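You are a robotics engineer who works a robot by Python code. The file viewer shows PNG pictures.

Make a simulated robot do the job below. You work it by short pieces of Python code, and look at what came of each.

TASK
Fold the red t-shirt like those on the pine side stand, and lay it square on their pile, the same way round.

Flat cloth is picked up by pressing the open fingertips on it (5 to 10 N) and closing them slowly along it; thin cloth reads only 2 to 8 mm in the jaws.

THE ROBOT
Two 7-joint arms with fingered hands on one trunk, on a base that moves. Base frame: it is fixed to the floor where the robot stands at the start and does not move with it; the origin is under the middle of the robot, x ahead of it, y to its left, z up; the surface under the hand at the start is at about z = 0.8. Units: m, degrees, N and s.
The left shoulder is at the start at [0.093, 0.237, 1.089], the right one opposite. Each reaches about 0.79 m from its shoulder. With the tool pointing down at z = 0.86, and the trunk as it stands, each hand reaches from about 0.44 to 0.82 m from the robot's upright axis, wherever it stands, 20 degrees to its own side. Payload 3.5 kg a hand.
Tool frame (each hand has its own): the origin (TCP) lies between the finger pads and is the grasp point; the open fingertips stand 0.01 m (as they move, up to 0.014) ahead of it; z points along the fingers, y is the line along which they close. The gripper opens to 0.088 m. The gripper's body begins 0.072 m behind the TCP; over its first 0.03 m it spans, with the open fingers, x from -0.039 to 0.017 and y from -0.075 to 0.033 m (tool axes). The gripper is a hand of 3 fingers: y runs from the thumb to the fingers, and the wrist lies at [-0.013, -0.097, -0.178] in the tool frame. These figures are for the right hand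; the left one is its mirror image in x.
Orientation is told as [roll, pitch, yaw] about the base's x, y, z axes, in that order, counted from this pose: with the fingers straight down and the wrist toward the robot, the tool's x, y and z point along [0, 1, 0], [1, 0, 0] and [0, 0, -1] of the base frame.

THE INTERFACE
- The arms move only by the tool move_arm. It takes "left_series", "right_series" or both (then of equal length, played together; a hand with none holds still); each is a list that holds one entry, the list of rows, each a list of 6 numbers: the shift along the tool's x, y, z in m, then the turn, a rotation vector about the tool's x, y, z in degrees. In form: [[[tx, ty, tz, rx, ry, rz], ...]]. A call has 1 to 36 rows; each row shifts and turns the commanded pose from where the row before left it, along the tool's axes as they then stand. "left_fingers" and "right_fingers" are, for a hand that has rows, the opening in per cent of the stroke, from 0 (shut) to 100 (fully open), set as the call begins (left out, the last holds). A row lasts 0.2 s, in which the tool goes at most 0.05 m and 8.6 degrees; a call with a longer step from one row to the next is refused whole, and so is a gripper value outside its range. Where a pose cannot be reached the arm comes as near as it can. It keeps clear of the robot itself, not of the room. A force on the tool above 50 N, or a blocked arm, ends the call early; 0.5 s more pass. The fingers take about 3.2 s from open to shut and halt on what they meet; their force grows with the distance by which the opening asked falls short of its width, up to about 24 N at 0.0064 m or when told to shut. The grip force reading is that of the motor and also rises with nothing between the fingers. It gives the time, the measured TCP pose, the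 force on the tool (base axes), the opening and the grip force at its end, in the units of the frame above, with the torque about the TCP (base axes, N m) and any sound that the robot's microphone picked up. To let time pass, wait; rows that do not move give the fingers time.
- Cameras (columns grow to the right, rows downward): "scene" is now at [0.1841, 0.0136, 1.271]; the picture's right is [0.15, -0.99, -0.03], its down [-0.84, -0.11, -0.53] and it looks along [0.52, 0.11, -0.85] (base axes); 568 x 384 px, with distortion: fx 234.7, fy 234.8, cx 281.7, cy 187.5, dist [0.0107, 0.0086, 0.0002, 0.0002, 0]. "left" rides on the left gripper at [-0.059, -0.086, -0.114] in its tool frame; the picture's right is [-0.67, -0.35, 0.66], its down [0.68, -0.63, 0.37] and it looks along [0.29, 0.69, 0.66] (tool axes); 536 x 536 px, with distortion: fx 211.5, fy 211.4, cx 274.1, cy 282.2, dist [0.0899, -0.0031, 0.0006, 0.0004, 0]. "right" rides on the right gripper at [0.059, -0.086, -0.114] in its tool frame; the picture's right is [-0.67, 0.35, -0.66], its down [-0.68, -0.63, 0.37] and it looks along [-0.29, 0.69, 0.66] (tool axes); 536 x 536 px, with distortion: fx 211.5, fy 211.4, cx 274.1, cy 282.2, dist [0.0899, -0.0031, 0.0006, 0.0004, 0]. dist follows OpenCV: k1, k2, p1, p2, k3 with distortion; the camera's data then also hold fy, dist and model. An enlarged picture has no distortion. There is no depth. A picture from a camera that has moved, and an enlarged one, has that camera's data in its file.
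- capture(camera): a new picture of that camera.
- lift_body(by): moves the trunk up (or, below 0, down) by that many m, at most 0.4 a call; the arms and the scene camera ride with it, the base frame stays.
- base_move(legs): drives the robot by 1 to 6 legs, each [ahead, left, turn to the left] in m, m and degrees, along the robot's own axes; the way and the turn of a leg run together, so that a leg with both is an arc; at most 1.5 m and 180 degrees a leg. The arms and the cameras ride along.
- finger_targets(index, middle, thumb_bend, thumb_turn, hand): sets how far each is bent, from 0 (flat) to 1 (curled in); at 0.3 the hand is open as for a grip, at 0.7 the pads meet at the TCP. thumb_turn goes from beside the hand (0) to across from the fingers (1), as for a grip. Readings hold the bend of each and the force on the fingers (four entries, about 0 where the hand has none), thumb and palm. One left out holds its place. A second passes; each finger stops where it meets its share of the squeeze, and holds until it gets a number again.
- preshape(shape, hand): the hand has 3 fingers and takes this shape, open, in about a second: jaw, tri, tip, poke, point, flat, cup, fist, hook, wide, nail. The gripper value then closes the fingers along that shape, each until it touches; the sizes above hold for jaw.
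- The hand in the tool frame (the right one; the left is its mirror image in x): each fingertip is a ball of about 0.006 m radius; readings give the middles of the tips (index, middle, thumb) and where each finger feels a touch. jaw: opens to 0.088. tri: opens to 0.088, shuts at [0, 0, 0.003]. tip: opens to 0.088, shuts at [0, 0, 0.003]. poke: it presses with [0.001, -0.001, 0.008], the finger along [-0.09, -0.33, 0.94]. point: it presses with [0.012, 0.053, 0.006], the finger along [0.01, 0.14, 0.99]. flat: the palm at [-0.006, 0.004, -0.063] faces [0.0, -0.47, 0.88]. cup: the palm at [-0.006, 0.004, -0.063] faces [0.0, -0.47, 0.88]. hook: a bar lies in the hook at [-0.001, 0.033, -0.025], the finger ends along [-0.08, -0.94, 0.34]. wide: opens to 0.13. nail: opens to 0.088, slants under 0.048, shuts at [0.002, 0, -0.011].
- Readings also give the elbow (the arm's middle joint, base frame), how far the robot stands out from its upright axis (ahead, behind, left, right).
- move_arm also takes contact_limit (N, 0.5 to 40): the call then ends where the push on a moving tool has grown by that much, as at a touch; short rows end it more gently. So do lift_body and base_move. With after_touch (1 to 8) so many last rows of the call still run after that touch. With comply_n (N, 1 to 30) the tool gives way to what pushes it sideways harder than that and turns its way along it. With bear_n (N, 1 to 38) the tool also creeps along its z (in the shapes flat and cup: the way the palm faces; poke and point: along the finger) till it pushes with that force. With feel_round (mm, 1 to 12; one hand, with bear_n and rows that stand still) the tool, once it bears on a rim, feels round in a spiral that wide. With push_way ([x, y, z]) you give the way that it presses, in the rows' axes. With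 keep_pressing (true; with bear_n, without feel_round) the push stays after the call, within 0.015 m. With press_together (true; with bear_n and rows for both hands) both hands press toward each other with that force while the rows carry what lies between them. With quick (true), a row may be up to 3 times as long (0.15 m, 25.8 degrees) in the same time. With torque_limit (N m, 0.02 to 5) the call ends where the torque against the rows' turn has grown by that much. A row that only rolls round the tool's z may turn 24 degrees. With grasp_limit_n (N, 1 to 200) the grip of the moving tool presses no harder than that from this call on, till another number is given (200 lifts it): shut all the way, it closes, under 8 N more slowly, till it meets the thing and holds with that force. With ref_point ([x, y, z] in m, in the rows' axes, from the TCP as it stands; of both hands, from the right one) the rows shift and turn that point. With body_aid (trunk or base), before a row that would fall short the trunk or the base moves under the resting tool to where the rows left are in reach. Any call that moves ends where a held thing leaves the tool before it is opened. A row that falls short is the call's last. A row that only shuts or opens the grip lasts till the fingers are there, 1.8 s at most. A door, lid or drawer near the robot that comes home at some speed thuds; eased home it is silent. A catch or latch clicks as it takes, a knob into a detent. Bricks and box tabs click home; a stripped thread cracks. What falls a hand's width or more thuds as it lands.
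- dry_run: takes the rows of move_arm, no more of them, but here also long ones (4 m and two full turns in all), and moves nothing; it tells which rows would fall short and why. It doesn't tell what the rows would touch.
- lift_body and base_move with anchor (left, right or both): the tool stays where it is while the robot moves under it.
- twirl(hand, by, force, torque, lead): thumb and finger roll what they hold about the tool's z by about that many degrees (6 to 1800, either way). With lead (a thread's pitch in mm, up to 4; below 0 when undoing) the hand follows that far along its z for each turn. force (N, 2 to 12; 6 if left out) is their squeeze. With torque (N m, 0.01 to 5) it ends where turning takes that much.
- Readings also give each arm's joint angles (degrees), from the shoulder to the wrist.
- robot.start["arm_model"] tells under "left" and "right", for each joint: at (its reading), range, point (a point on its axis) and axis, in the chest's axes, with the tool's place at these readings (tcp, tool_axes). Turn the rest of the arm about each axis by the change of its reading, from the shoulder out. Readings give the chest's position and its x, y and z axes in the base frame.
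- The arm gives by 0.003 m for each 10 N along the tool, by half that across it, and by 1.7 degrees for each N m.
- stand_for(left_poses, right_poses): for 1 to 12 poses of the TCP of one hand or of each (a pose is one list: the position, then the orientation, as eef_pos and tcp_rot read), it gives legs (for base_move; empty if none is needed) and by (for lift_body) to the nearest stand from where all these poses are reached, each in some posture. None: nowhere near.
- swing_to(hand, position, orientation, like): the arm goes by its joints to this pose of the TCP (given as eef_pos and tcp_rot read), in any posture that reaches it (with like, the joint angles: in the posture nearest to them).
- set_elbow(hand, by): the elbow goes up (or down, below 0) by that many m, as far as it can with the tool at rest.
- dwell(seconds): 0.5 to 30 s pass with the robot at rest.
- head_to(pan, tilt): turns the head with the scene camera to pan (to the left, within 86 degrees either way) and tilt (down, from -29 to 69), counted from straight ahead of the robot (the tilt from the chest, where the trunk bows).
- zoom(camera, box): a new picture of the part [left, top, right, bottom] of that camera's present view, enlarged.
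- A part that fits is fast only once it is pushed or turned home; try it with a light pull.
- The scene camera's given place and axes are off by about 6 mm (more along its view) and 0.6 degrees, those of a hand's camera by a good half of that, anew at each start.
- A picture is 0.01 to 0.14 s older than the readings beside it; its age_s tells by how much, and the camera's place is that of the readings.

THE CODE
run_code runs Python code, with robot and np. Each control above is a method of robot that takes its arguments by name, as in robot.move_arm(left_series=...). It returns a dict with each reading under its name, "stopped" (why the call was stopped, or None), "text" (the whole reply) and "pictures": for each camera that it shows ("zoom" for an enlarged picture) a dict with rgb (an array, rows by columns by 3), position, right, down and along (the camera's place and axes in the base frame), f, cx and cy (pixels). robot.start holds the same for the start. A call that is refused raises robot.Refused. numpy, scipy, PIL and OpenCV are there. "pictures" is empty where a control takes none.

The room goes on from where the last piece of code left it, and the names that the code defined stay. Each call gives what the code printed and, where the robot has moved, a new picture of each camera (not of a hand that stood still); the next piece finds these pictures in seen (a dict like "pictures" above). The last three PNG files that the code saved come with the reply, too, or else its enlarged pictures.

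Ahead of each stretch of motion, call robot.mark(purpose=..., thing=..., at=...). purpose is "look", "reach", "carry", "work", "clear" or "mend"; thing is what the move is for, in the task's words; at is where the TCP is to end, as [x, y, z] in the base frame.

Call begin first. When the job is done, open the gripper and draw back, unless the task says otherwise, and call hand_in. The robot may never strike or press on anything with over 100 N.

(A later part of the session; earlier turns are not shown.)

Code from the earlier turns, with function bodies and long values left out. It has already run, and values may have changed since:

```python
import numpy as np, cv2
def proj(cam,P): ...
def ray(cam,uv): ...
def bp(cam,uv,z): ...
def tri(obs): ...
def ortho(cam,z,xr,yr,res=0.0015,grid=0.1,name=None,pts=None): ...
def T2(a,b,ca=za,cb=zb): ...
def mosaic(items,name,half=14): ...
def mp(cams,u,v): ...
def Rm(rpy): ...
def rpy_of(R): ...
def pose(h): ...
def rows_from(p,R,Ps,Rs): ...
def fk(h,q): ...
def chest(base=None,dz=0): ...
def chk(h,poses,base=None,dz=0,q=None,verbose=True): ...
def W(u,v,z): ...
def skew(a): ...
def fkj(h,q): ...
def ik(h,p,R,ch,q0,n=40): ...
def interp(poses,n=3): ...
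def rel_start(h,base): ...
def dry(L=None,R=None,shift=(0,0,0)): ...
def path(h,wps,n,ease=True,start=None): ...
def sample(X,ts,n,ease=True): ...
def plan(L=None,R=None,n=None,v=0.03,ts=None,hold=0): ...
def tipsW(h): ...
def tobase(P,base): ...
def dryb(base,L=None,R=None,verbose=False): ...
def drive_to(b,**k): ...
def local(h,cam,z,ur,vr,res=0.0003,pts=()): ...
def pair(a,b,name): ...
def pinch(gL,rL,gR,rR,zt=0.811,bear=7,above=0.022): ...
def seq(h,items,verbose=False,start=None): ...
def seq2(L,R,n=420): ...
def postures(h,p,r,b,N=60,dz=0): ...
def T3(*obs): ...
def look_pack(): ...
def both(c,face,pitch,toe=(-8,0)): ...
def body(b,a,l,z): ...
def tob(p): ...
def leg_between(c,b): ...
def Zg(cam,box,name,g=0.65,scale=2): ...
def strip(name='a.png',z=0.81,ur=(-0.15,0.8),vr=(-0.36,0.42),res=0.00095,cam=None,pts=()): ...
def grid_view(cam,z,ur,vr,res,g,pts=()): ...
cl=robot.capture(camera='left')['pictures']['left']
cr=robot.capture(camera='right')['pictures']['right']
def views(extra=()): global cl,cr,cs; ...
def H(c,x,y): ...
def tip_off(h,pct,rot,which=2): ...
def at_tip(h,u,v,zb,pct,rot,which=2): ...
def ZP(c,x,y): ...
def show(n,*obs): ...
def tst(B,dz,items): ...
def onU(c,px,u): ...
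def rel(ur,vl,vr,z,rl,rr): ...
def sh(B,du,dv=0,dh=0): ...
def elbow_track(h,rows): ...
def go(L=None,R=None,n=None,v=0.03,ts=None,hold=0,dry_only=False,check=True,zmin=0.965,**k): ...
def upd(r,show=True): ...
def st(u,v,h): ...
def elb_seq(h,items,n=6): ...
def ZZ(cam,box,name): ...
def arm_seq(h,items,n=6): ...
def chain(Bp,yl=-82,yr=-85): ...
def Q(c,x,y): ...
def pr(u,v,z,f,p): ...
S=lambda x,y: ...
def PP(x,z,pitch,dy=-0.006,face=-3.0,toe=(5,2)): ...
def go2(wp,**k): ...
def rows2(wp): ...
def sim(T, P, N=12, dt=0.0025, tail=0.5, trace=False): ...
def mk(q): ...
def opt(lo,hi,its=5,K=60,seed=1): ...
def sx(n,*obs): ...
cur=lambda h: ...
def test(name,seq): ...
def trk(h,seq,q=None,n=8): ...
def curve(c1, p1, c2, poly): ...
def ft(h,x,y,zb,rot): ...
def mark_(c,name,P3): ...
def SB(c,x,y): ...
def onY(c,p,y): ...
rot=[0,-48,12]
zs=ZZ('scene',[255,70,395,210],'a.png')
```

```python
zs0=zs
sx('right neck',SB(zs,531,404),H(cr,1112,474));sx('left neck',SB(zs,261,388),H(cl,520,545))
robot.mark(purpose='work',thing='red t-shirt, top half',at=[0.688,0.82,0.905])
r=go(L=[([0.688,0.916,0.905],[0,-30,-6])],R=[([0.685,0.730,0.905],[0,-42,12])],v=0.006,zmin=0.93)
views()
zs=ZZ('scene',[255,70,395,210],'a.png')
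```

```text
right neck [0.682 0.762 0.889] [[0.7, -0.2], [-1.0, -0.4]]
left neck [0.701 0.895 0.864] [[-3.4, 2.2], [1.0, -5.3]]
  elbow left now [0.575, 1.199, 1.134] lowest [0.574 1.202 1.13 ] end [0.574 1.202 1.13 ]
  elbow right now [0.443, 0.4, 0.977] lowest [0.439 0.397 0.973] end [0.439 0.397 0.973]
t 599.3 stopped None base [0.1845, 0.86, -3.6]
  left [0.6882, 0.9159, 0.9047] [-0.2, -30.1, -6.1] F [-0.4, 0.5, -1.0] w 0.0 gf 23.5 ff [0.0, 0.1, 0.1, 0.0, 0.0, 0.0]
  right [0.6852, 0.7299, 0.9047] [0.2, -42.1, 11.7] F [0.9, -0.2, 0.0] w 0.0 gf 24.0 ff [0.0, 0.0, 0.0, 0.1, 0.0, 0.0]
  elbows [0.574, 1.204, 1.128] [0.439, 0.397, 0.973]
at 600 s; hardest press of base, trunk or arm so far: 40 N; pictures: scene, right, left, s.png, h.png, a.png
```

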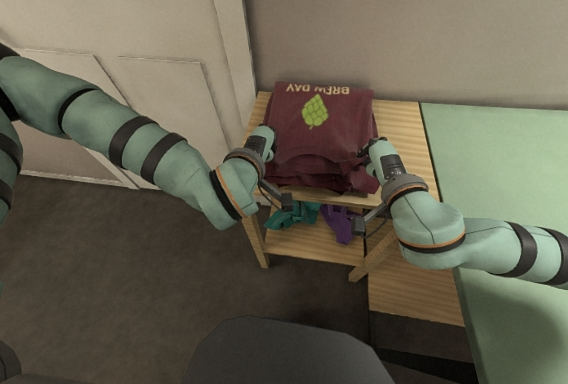

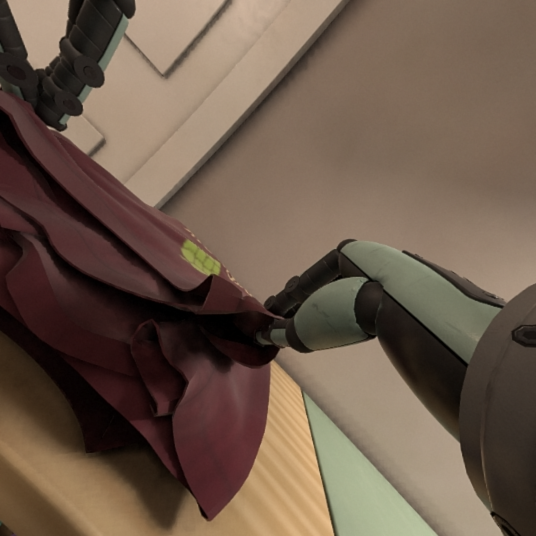

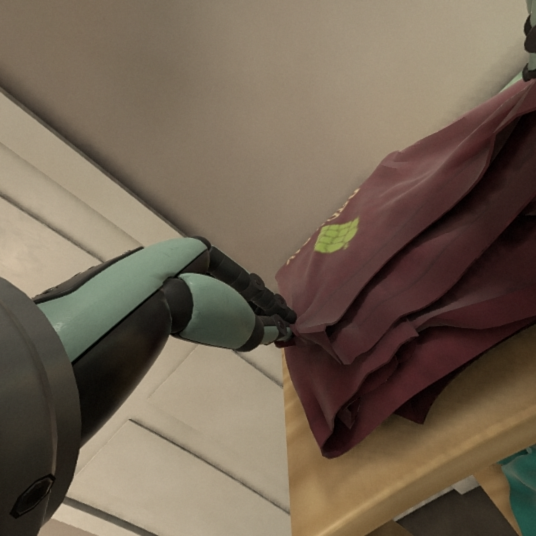

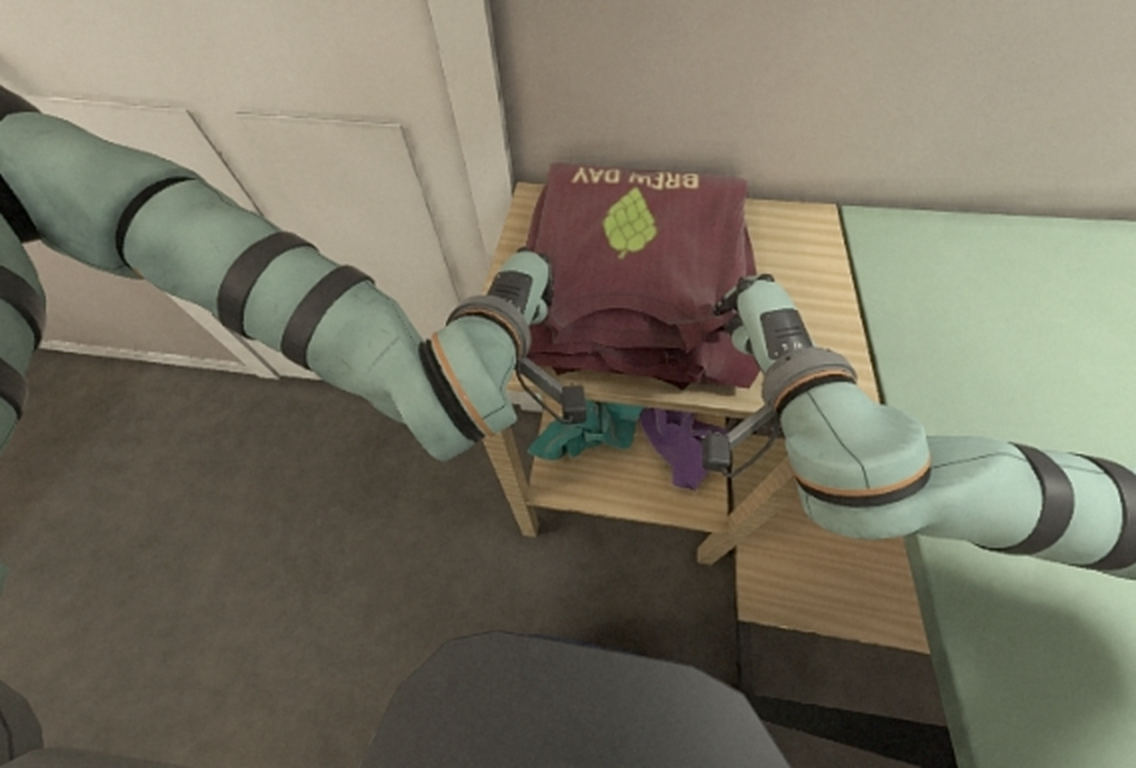

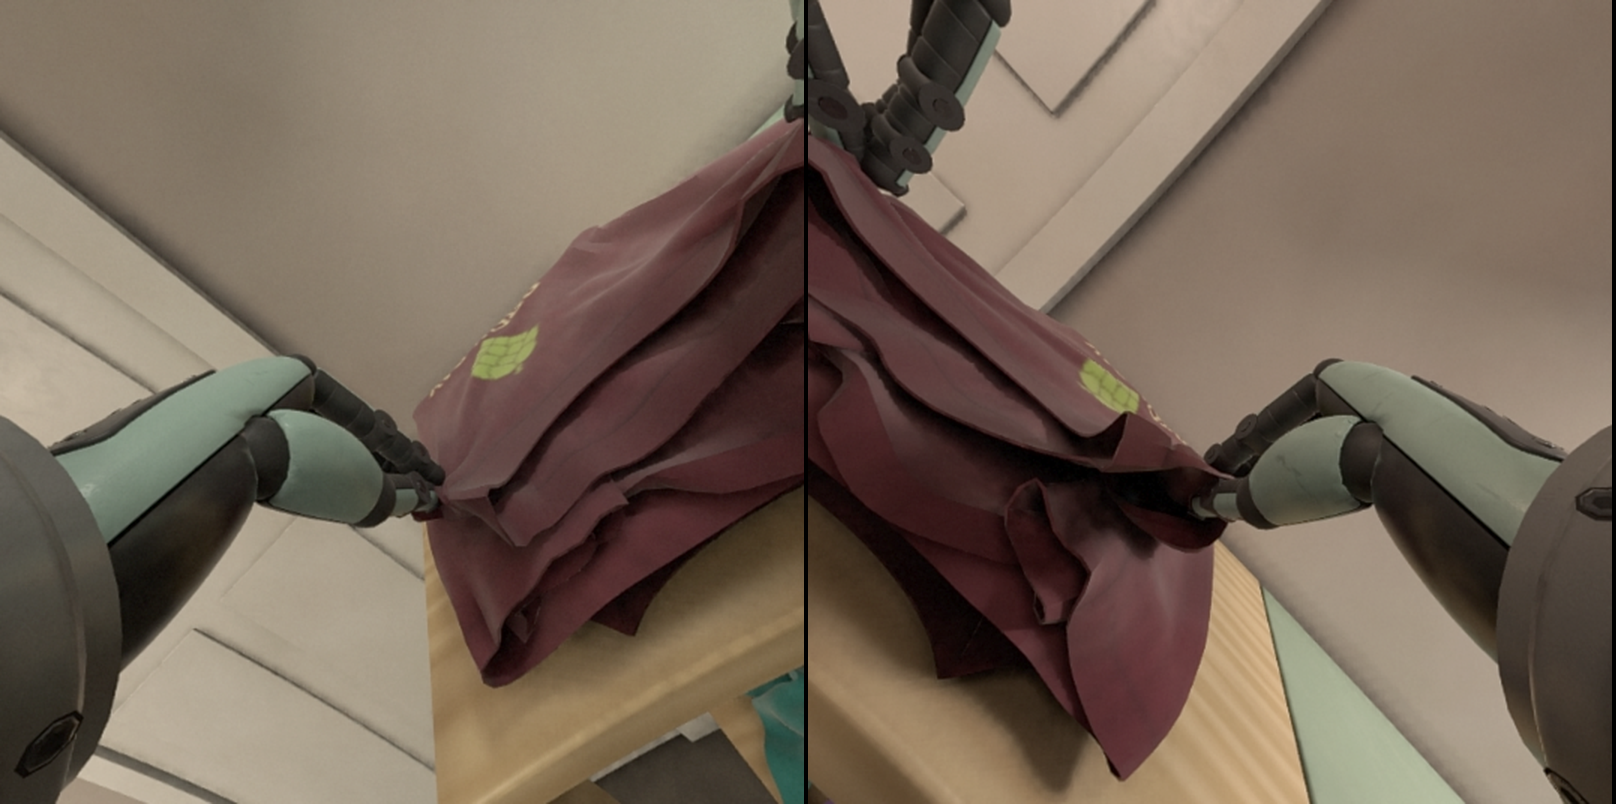

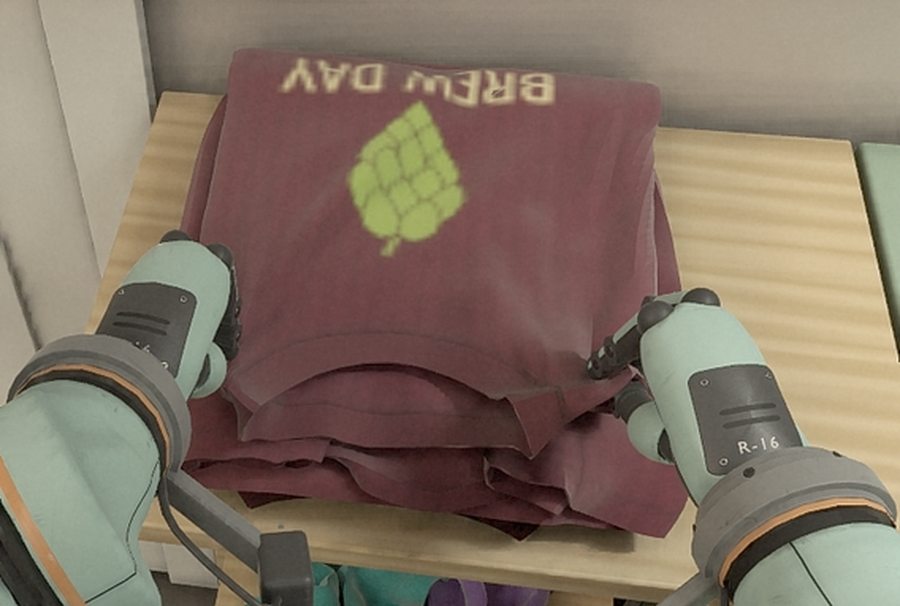

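```python
robot.mark(purpose='work',thing='red t-shirt, top half',at=[0.668,0.825,0.878])
r=go(L=[([0.670,0.921,0.897],[0,-28,-6]),([0.664,0.923,0.876],[0,-26,-6])],R=[([0.678,0.731,0.898],[0,-42,12]),([0.675,0.731,0.88],[0,-42,12])],v=0.006,zmin=0.93)
views()
zs=ZZ('scene',[255,70,395,210],'a.png')
```

```text
elbow left now [0.574, 1.204, 1.128] lowest [0.575 1.204 1.111] end [0.575 1.204 1.111]
  elbow right now [0.439, 0.397, 0.973] lowest [0.431 0.398 0.959] end [0.431 0.398 0.959]
t 602.6 stopped None base [0.1845, 0.86, -3.6]
  left [0.6643, 0.9231, 0.8764] [0.3, -25.8, -6.1] F [0.2, 0.1, -0.4] w 0.0 gf 24.0 ff [0.0, 0.0, 0.0, 0.0, 0.1, 0.1]
  right [0.6751, 0.7313, 0.8801] [0.2, -42.1, 11.7] F [0.3, 0.5, 0.0] w 0.0 gf 24.2 ff [0.0, 0.0, 0.0, 0.0, 0.0, 0.0]
  elbows [0.575, 1.204, 1.113] [0.431, 0.398, 0.961]
at 604 s; hardest press of base, trunk or arm so far: 40 N; pictures: scene, right, left, s.png, h.png, a.png
```

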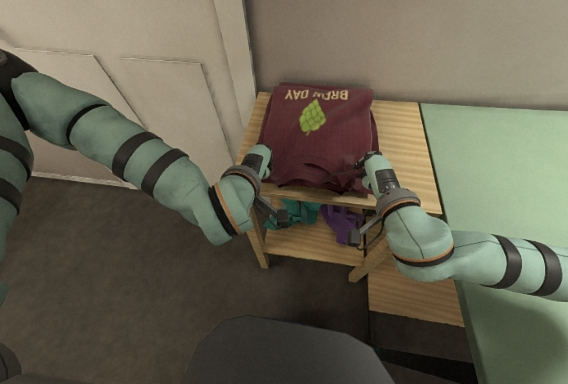

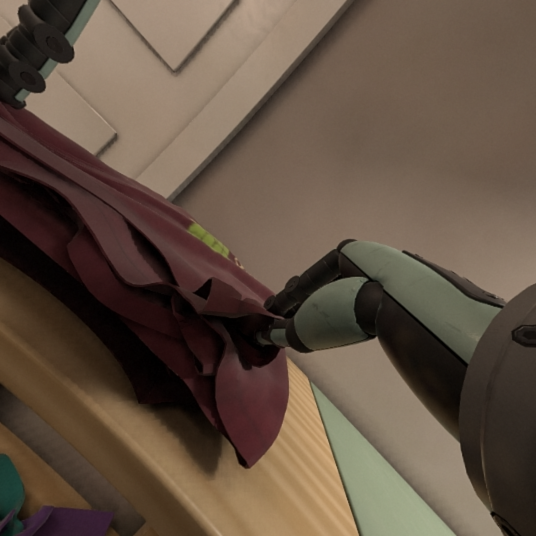

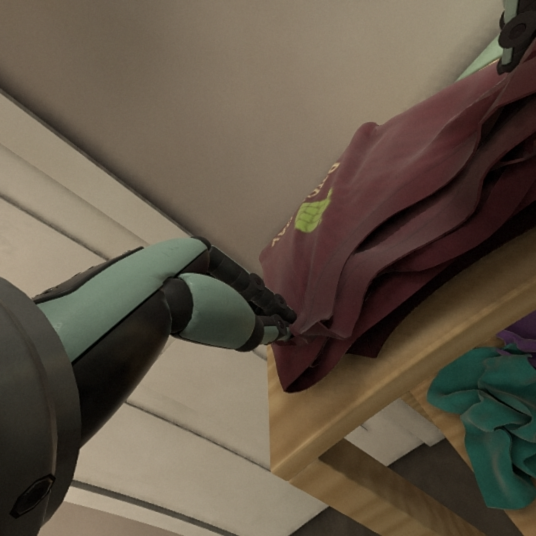

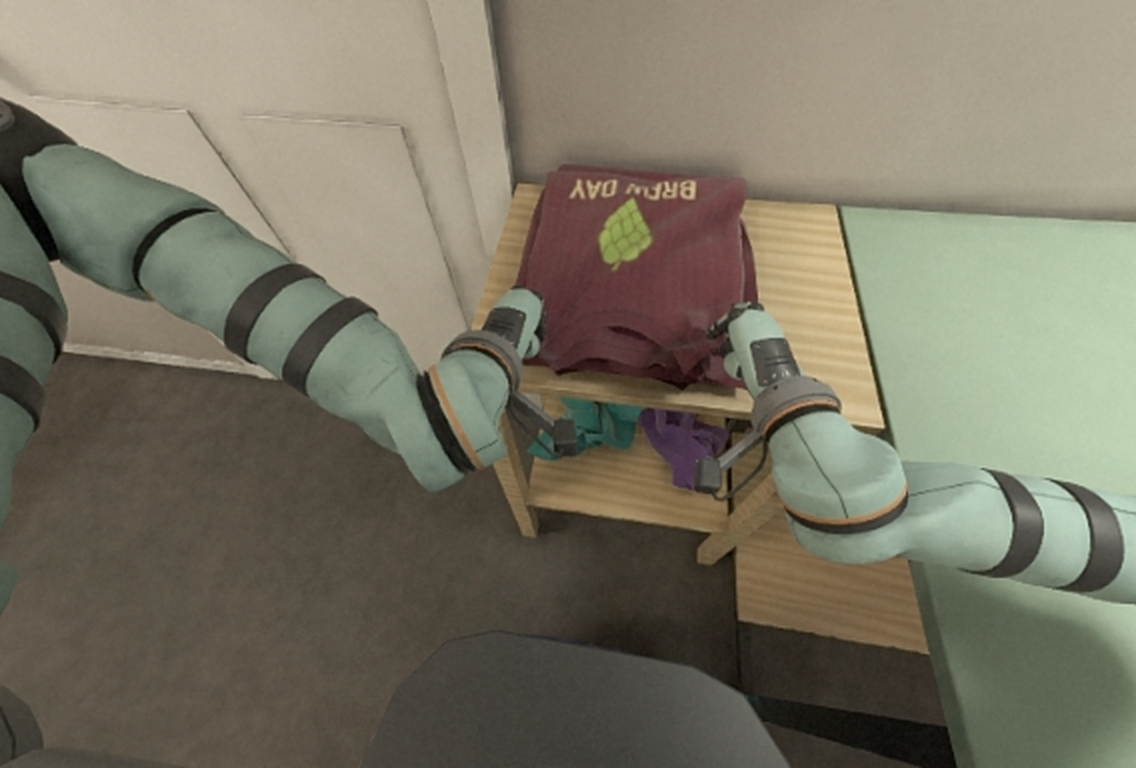

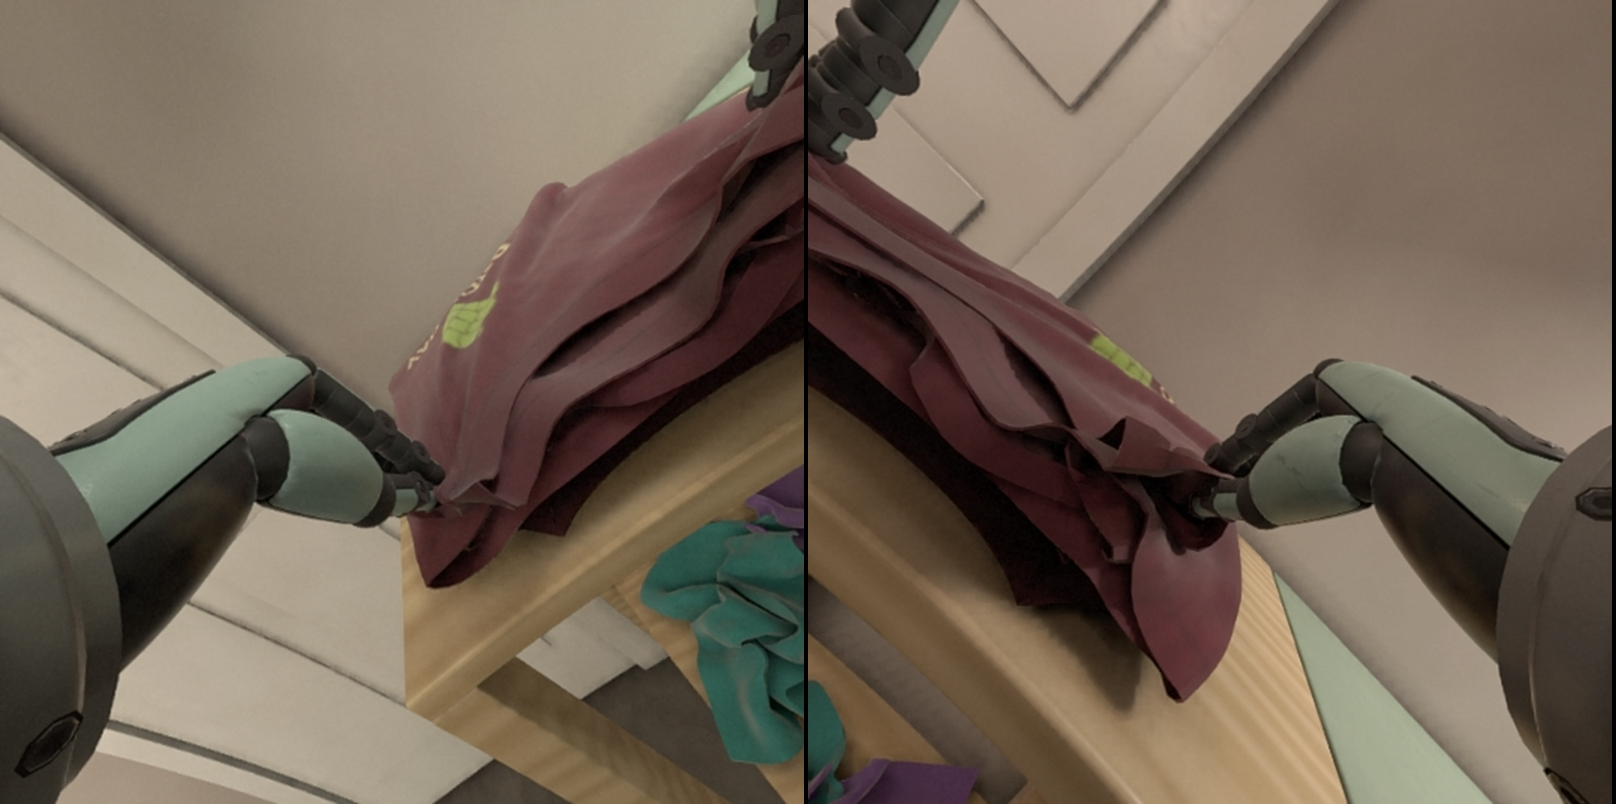

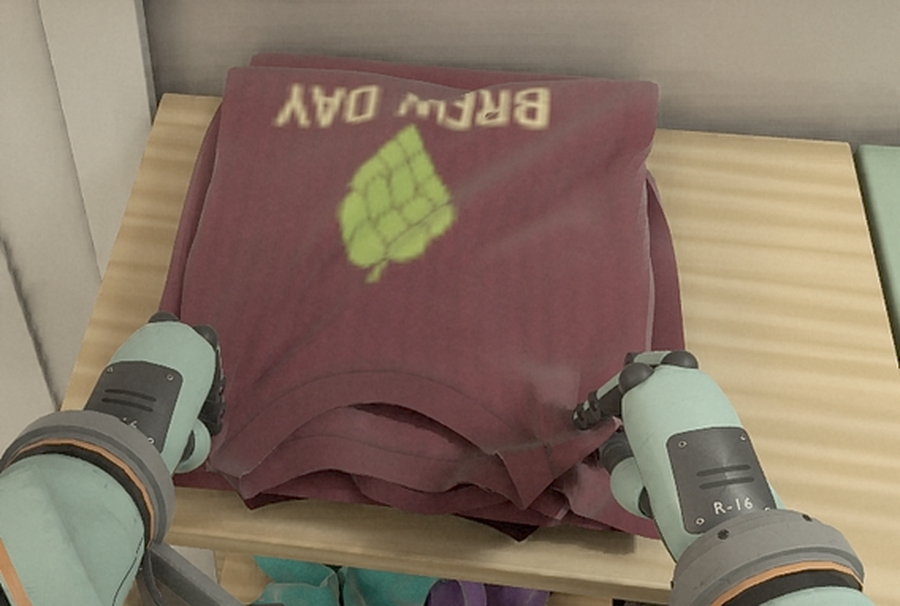

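```python
robot.mark(purpose='work',thing='red t-shirt, right shoulder',at=[0.664,0.729,0.878])
r=go(R=[([0.664,0.729,0.878],[0,-40,12])],v=0.006,zmin=0.93)
robot.mark(purpose='clear',thing='red t-shirt',at=[0.65,0.825,0.93])
r=upd(robot.move_arm(left_series=[[[0.]*6]*4],right_series=[[[0.]*6]*4],left_fingers=24,right_fingers=22))
r=go(L=[([0.660,0.924,0.89],[0,-25,-6]),([0.655,0.926,0.912],[0,-24,-6]),([0.665,0.93,0.95],[0,-22,-6])],R=[([0.649,0.724,0.884],[0,-36,13]),([0.637,0.719,0.903],[0,-32,14]),([0.655,0.715,0.95],[0,-26,12])],v=0.012,zmin=0.93)
views()
zs=ZZ('scene',[255,70,395,210],'a.png')
```

```text
elbow right now [0.431, 0.398, 0.961] lowest [0.431 0.398 0.961] end [0.429 0.395 0.962]
t 604.8 stopped None base [0.1845, 0.86, -3.6]
  left [0.6642, 0.9229, 0.8765] [0.3, -25.8, -6.2] F [0.0, 0.1, -0.5] w 0.0 gf 24.4 ff [0.0, 0.0, 0.0, 0.1, 0.1, 0.0]
  right [0.6641, 0.729, 0.8778] [-0.3, -39.7, 12.5] F [-0.2, 1.9, -1.2] w 0.0 gf 24.2 ff [0.1, 0.1, 0.0, 0.1, 0.0, 0.0]
  elbows [0.575, 1.204, 1.114] [0.428, 0.395, 0.963]
t 606.3 stopped None base [0.1845, 0.86, -3.6]
  left [0.6641, 0.923, 0.8766] [0.3, -25.8, -6.1] F [-0.3, 0.4, -0.6] w 0.023 gf 0.1 ff [0.0, 0.0, 0.0, 0.0, 0.1, 0.0]
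  right [0.6639, 0.729, 0.8777] [-0.3, -39.6, 12.5] F [-0.6, 1.9, -1.2] w 0.0207 gf 0.0 ff [0.1, 0.0, 0.1, 0.0, 0.0, 0.0]
  elbow left now [0.575, 1.204, 1.114] lowest [0.574 1.205 1.117] end [0.507 1.109 1.324]
  elbow right now [0.428, 0.395, 0.963] lowest [0.259 0.715 0.798] end [0.364 0.717 0.821]
DRY 9 rows: ELBOW LOW right hand would fall short: row 4 (row 4: joint 4 at its end (1 is at the shoulder); short by 0.009 m and 2.0 degrees; another posture of the arm reaches the last pose; with body_aid the robot looks for a place from which the rows are in reach)
left fingertips at the last pose, as now bent (base frame): [[0.68, 0.924, 0.953], [0.682, 0.938, 0.953], [0.648, 0.932, 0.941]]
right fingertips at the l
at 606 s; hardest press of base, trunk or arm so far: 40 N; pictures: scene, right, left, s.png, h.png, a.png
```

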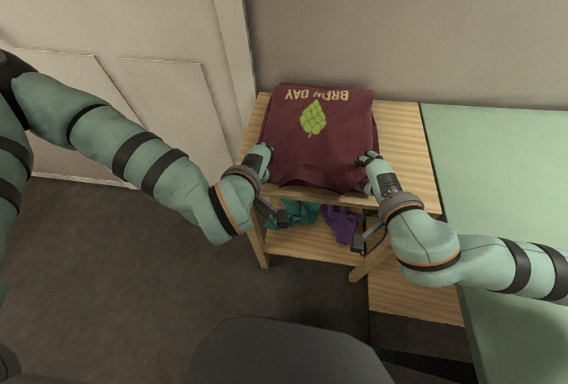

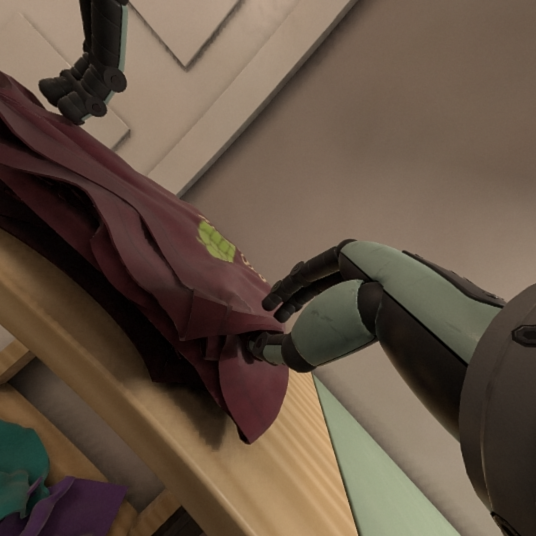

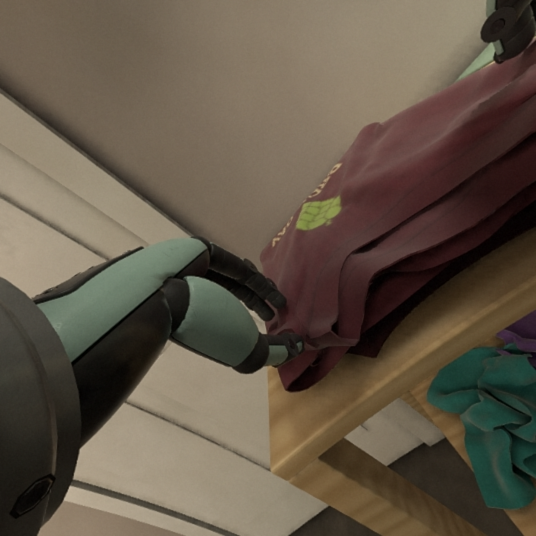

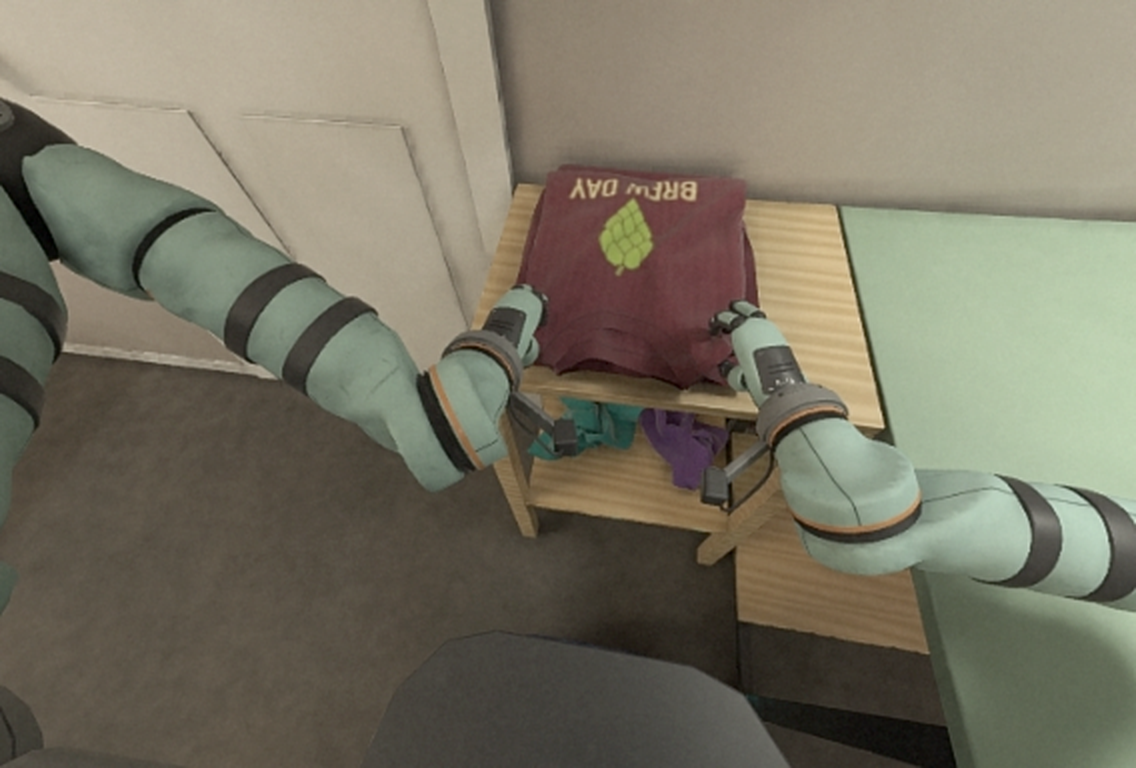

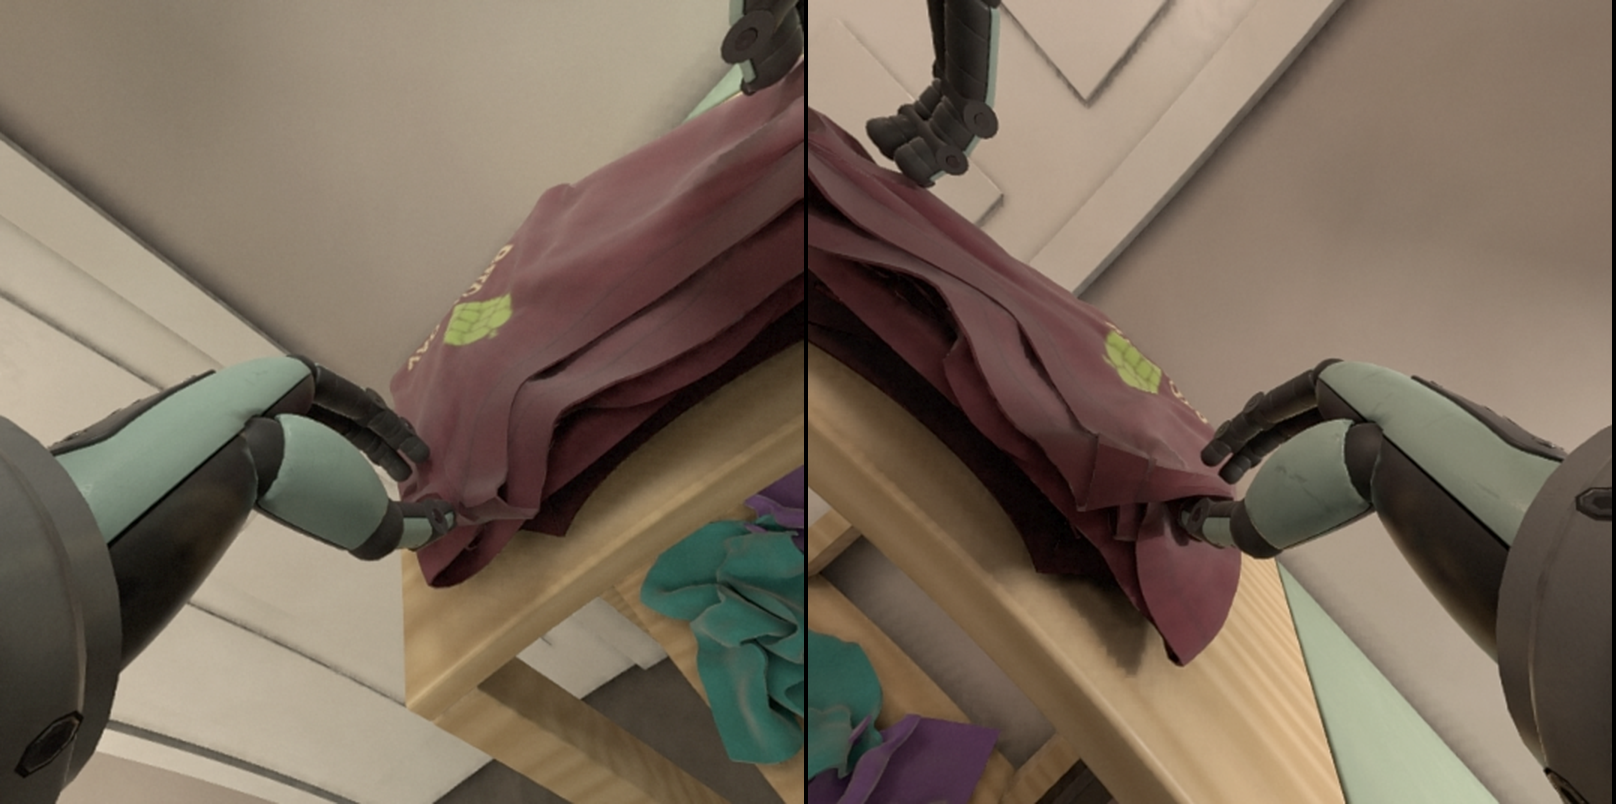

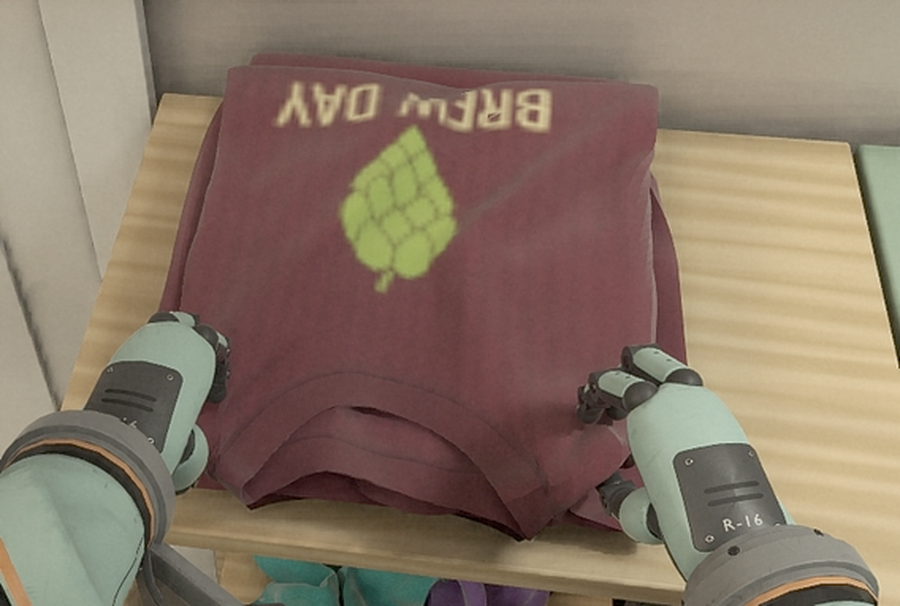

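```python
sx('far left top',SB(zs,229,70),H(cl,390,383));sx('far right top',SB(zs,657,87),H(cl,556,186))
sx('right neck',SB(zs,527,537),H(cr,1080,510));sx('left neck',SB(zs,246,503),H(cl,537,514))
sx('stem',SB(zs,382,288),H(cl,497,333))
print('pile far left',bp(*SB(zs,252,57),0.833),'right',bp(*SB(zs,650,82),0.833))
LW=[([0.662,0.924,0.888],[0,-22,-6]),([0.675,0.925,0.912],[0,-18,-6]),([0.73,0.924,0.935],[0,-15,-6]),([0.85,0.915,0.94],[0,-12,-4]),([0.925,0.91,0.925],[0,-12,-4])]
RW=[([0.656,0.727,0.884],[0,-30,12]),([0.668,0.724,0.91],[0,-20,12]),([0.725,0.718,0.935],[0,-15,9]),([0.84,0.71,0.94],[0,-12,2]),([0.915,0.705,0.925],[0,-12,-2])]
go(L=LW,R=RW,v=0.025,zmin=0.93,dry_only=True,ts=[0,.14,.28,.48,.78,1],n=18)
```

```text
far left top [0.958 0.936 0.87 ] [[-2.8, 0.3], [0.8, -1.1]]
far right top [0.937 0.665 0.876] [[4.8, 3.7], [-4.0, 2.5]]
right neck [0.636 0.759 0.843] [[-1.6, 0.5], [2.2, 0.7]]
left neck [0.66  0.898 0.822] [[-0.9, 0.2], [0.6, -0.8]]
stem [0.779 0.831 0.863] [[0.8, 0.3], [-0.6, 0.4]]
pile far left [1.0290834  0.92468816 0.833     ] right [1.01137337 0.65212492 0.833     ]
  elbow left now [0.575, 1.204, 1.114] lowest [0.574 1.204 1.116] end [0.594 1.131 1.13 ]
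  elbow right now [0.428, 0.395, 0.963] lowest [0.431 0.395 0.965] end [0.552 0.527 1.053]
DRY 18 rows:  every row is in reach
left fingertips at the last pose, as now bent (base frame): [[0.941, 0.905, 0.926], [0.942, 0.919, 0.926], [0.907, 0.912, 0.92]]
right fingertips at the last pose, as now bent (base frame): [[0.931, 0.709, 0.927], [0.931, 0.695, 0.926], [0.9, 0.706, 0.921]]
at 606 s; hardest press of base, trunk or arm so far: 40 N; pictures: scene
```

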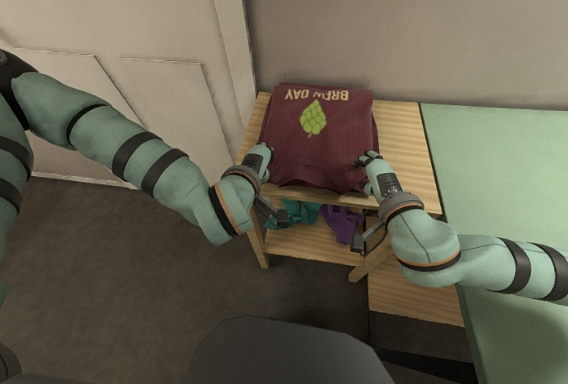

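```python
robot.mark(purpose='clear',thing='red t-shirt',at=[0.67,0.825,0.912])
r=go(L=LW[:2],R=RW[:2],v=0.012,zmin=0.93,n=6)
if r:
    robot.mark(purpose='reach',thing='red t-shirt, far fold',at=[0.92,0.81,0.925])
    r=go(L=LW[2:],R=RW[2:],v=0.025,zmin=0.93,left_fingers=55,right_fingers=55)
views()
zs=ZZ('scene',[255,70,395,210],'a.png')
```

```text
elbow left now [0.575, 1.204, 1.114] lowest [0.573 1.205 1.118] end [0.562 1.218 1.157]
  elbow right now [0.428, 0.395, 0.963] lowest [0.432 0.395 0.967] end [0.464 0.4   1.02 ]
t 608.0 stopped None base [0.1845, 0.86, -3.6]
  left [0.6744, 0.9255, 0.9114] [-0.1, -18.1, -5.9] F [-1.3, 1.1, -2.3] w 0.023 gf 0.1 ff [0.0, 0.1, 0.0, 0.0, 0.0, 0.0]
  right [0.6681, 0.7239, 0.9106] [-0.1, -20.3, 11.9] F [0.3, 0.1, -0.6] w 0.0207 gf 0.1 ff [0.0, 0.1, 0.0, 0.1, 0.1, 0.0]
  elbows [0.562, 1.218, 1.16] [0.464, 0.399, 1.021]
  elbow left now [0.562, 1.218, 1.16] lowest [0.594 1.131 1.131] end [0.594 1.131 1.131]
  elbow right now [0.464, 0.399, 1.021] lowest [0.47  0.403 1.028] end [0.552 0.527 1.053]
t 611.0 stopped None base [0.1845, 0.86, -3.6]
  left [0.9254, 0.91, 0.9255] [0.2, -12.0, -3.8] F [-1.6, 1.2, -1.0] w 0.0474 gf 0.0 ff [0.0, 0.0, 0.1, 0.1, 0.0, 0.0]
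  right [0.9145, 0.7052, 0.9246] [0.2, -11.9, -2.1] F [-0.3, -0.8, -1.1] w 0.0465 gf 0.0 ff [0.1, 0.0, 0.1, 0.0, 0.0, 0.1]
  elbows [0.594, 1.136, 1.13] [0.551, 0.524, 1.05]
at 611 s; hardest press of base, trunk or arm so far: 40 N; pictures: scene, right, left, s.png, h.png, a.png
```

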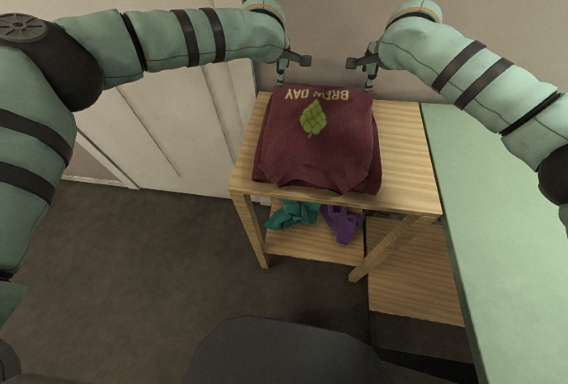

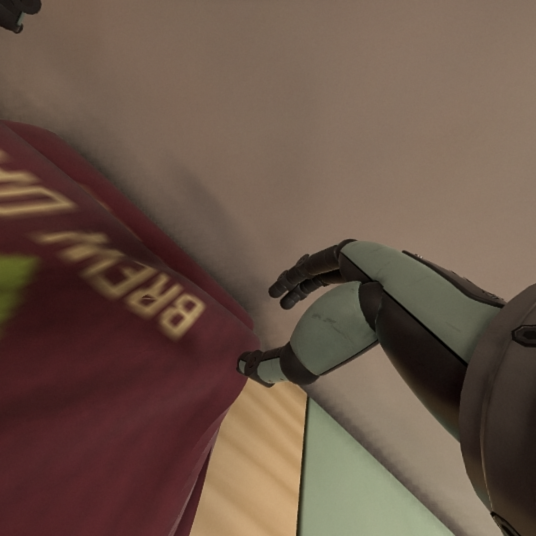

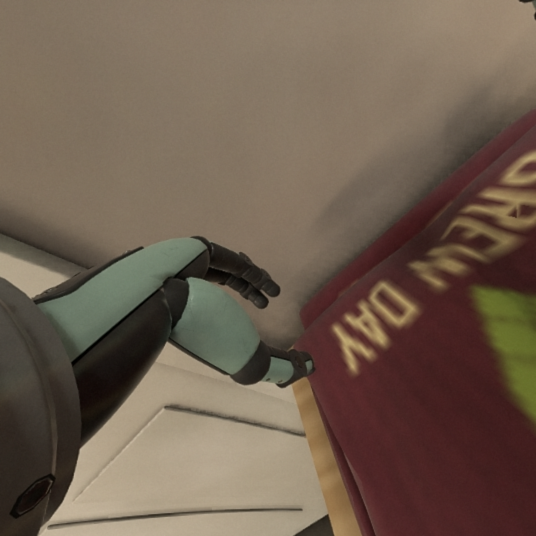

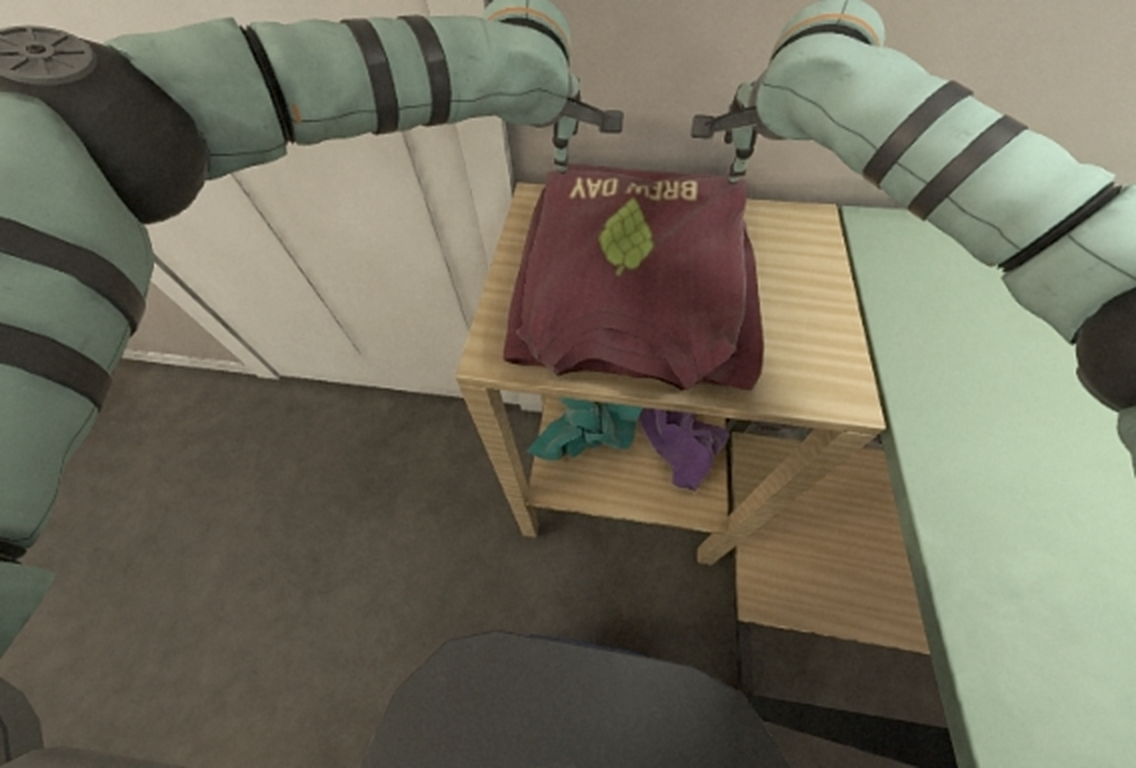

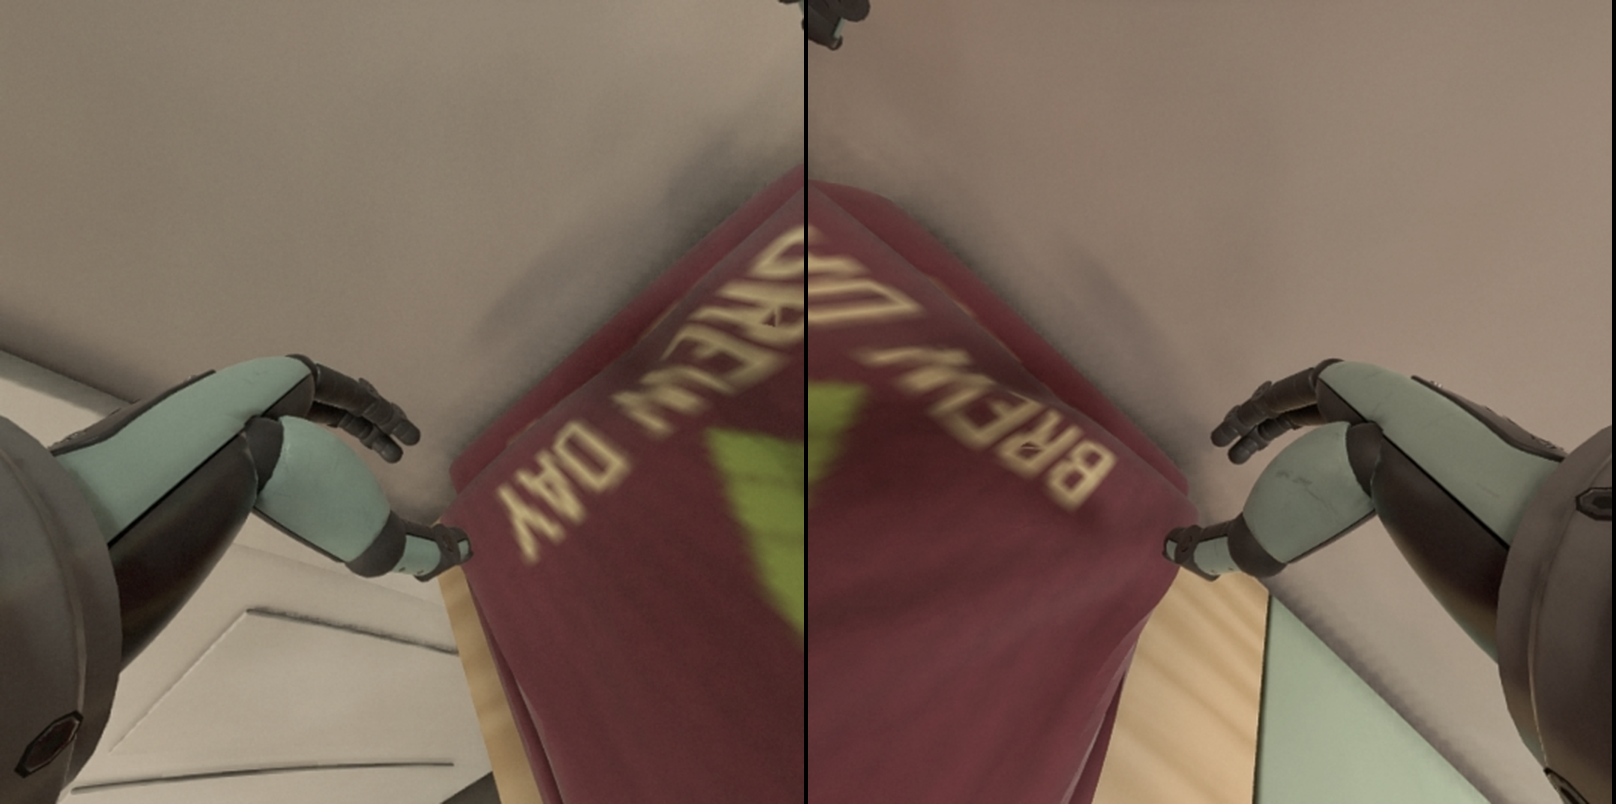

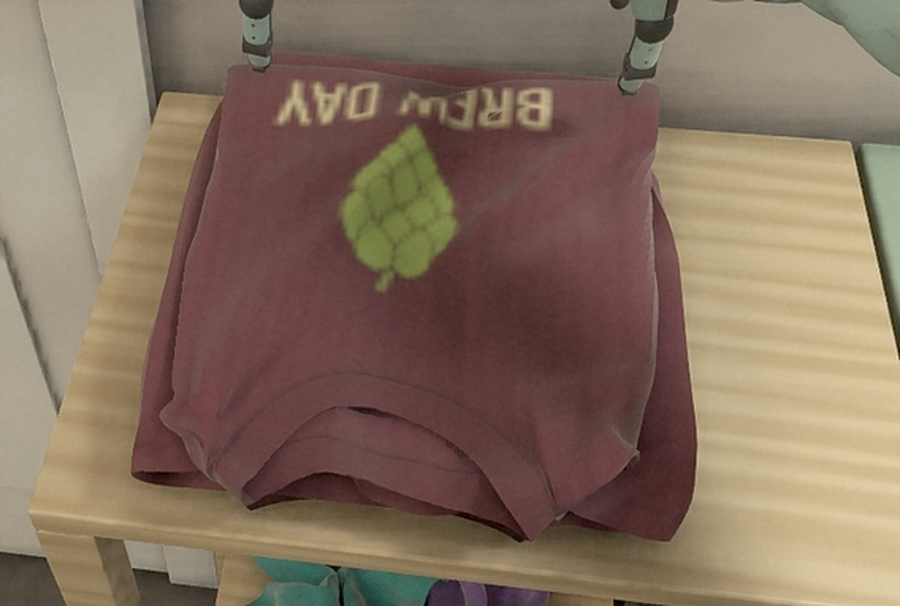

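```python
sx('far left',SB(zs,228,70),H(cl,452,497));sx('far right',SB(zs,659,90),H(cr,1196,512))
sx('pile far left',SB(zs,252,57),H(cl,451,470));sx('pile far right',SB(zs,650,82),H(cr,1187,480))
sx('Y foot',SB(zs,303,83),H(cl,500,487));sx('Y arm',SB(zs,277,123),H(cl,530,561))
sx('B foot',SB(zs,550,90),H(cr,1113,455));sx('B head',SB(zs,548,128),H(cr,1075,508))
sx('tip hop',H(cl,707,430),H(cr,867,383),SB(zs,416,125))
sx('R hole',H(cl,772,318),H(cr,1030,445))
for y in (0.90,0.85,0.80,0.75,0.70):
    for x in (0.94,0.96,0.98):
        P=[x,y,0.865];print(P,np.round(proj(cl,P)*1.5),np.round(proj(cr,P)*1.5+[808,0]))
zl=ZZ('left',[270,200,450,380],'b.png');zr=ZZ('right',[110,200,290,380],'c.png')
```

```text
far left [0.977 0.934 0.855] [[1.7, 2.1], [-2.4, -0.1]]
far right [0.953 0.666 0.865] [[-1.8, 1.4], [1.8, -0.0]]
pile far left [0.994 0.921 0.855] [[-0.0, -0.0], [0.1, -0.0]]
pile far right [1.013 0.656 0.827] [[-5.2, 3.1], [4.0, 0.6]]
Y foot [0.919 0.886 0.891] [[-2.8, -1.9], [4.3, -1.0]]
Y arm [0.887 0.898 0.885] [[-1.2, -0.7], [2.0, -0.4]]
B foot [0.93  0.738 0.881] [[-2.9, -0.4], [2.2, 2.5]]
B head [0.893 0.74  0.882] [[-1.0, -0.0], [1.0, 0.8]]
tip hop [0.885 0.818 0.887] [[0.9, -3.6], [-0.6, 2.9], [-2.6, -0.2]]
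R hole [0.907 0.773 0.879] [[-0.6, -0.3], [-0.3, 0.3]]
[0.94, 0.9, 0.865] [497. 495.] [764. 201.]
[0.96, 0.9, 0.865] [482. 474.] [828. 203.]
[0.98, 0.9, 0.865] [469. 456.] [878. 204.]
[0.94, 0.85, 0.865] [561. 436.] [911. 309.]
[0.96, 0.85, 0.865] [540. 419.] [950. 299.]
[0.98, 0.85, 0.865] [522. 404.] [981. 290.]
[0.94, 0.8, 0.865] [640. 366.] [1014.  386.]
[0.96, 0.8, 0.865] [609. 355.] [1039.  370.]
[0.98, 0.8, 0.865] [583. 345.] [1060.  357.]
[0.94, 0.75, 0.865] [740. 280.] [1093.  447.]
[0.96, 0.75, 0.865] [694. 276.] [1109.  427.]
[0.98, 0.75, 0.865] [658. 273.] [1122.  411.]
[0.94, 0.7, 0.865] [875. 166.] [1156.  497.]
[0.96, 0.7, 0.865] [806. 177.] [1166.  475.]
[0.98, 0.7, 0.865] [752. 184.] [1175.  456.]
at 611 s; hardest press of base, trunk or arm so far: 40 N; pictures: b.png, c.png
```

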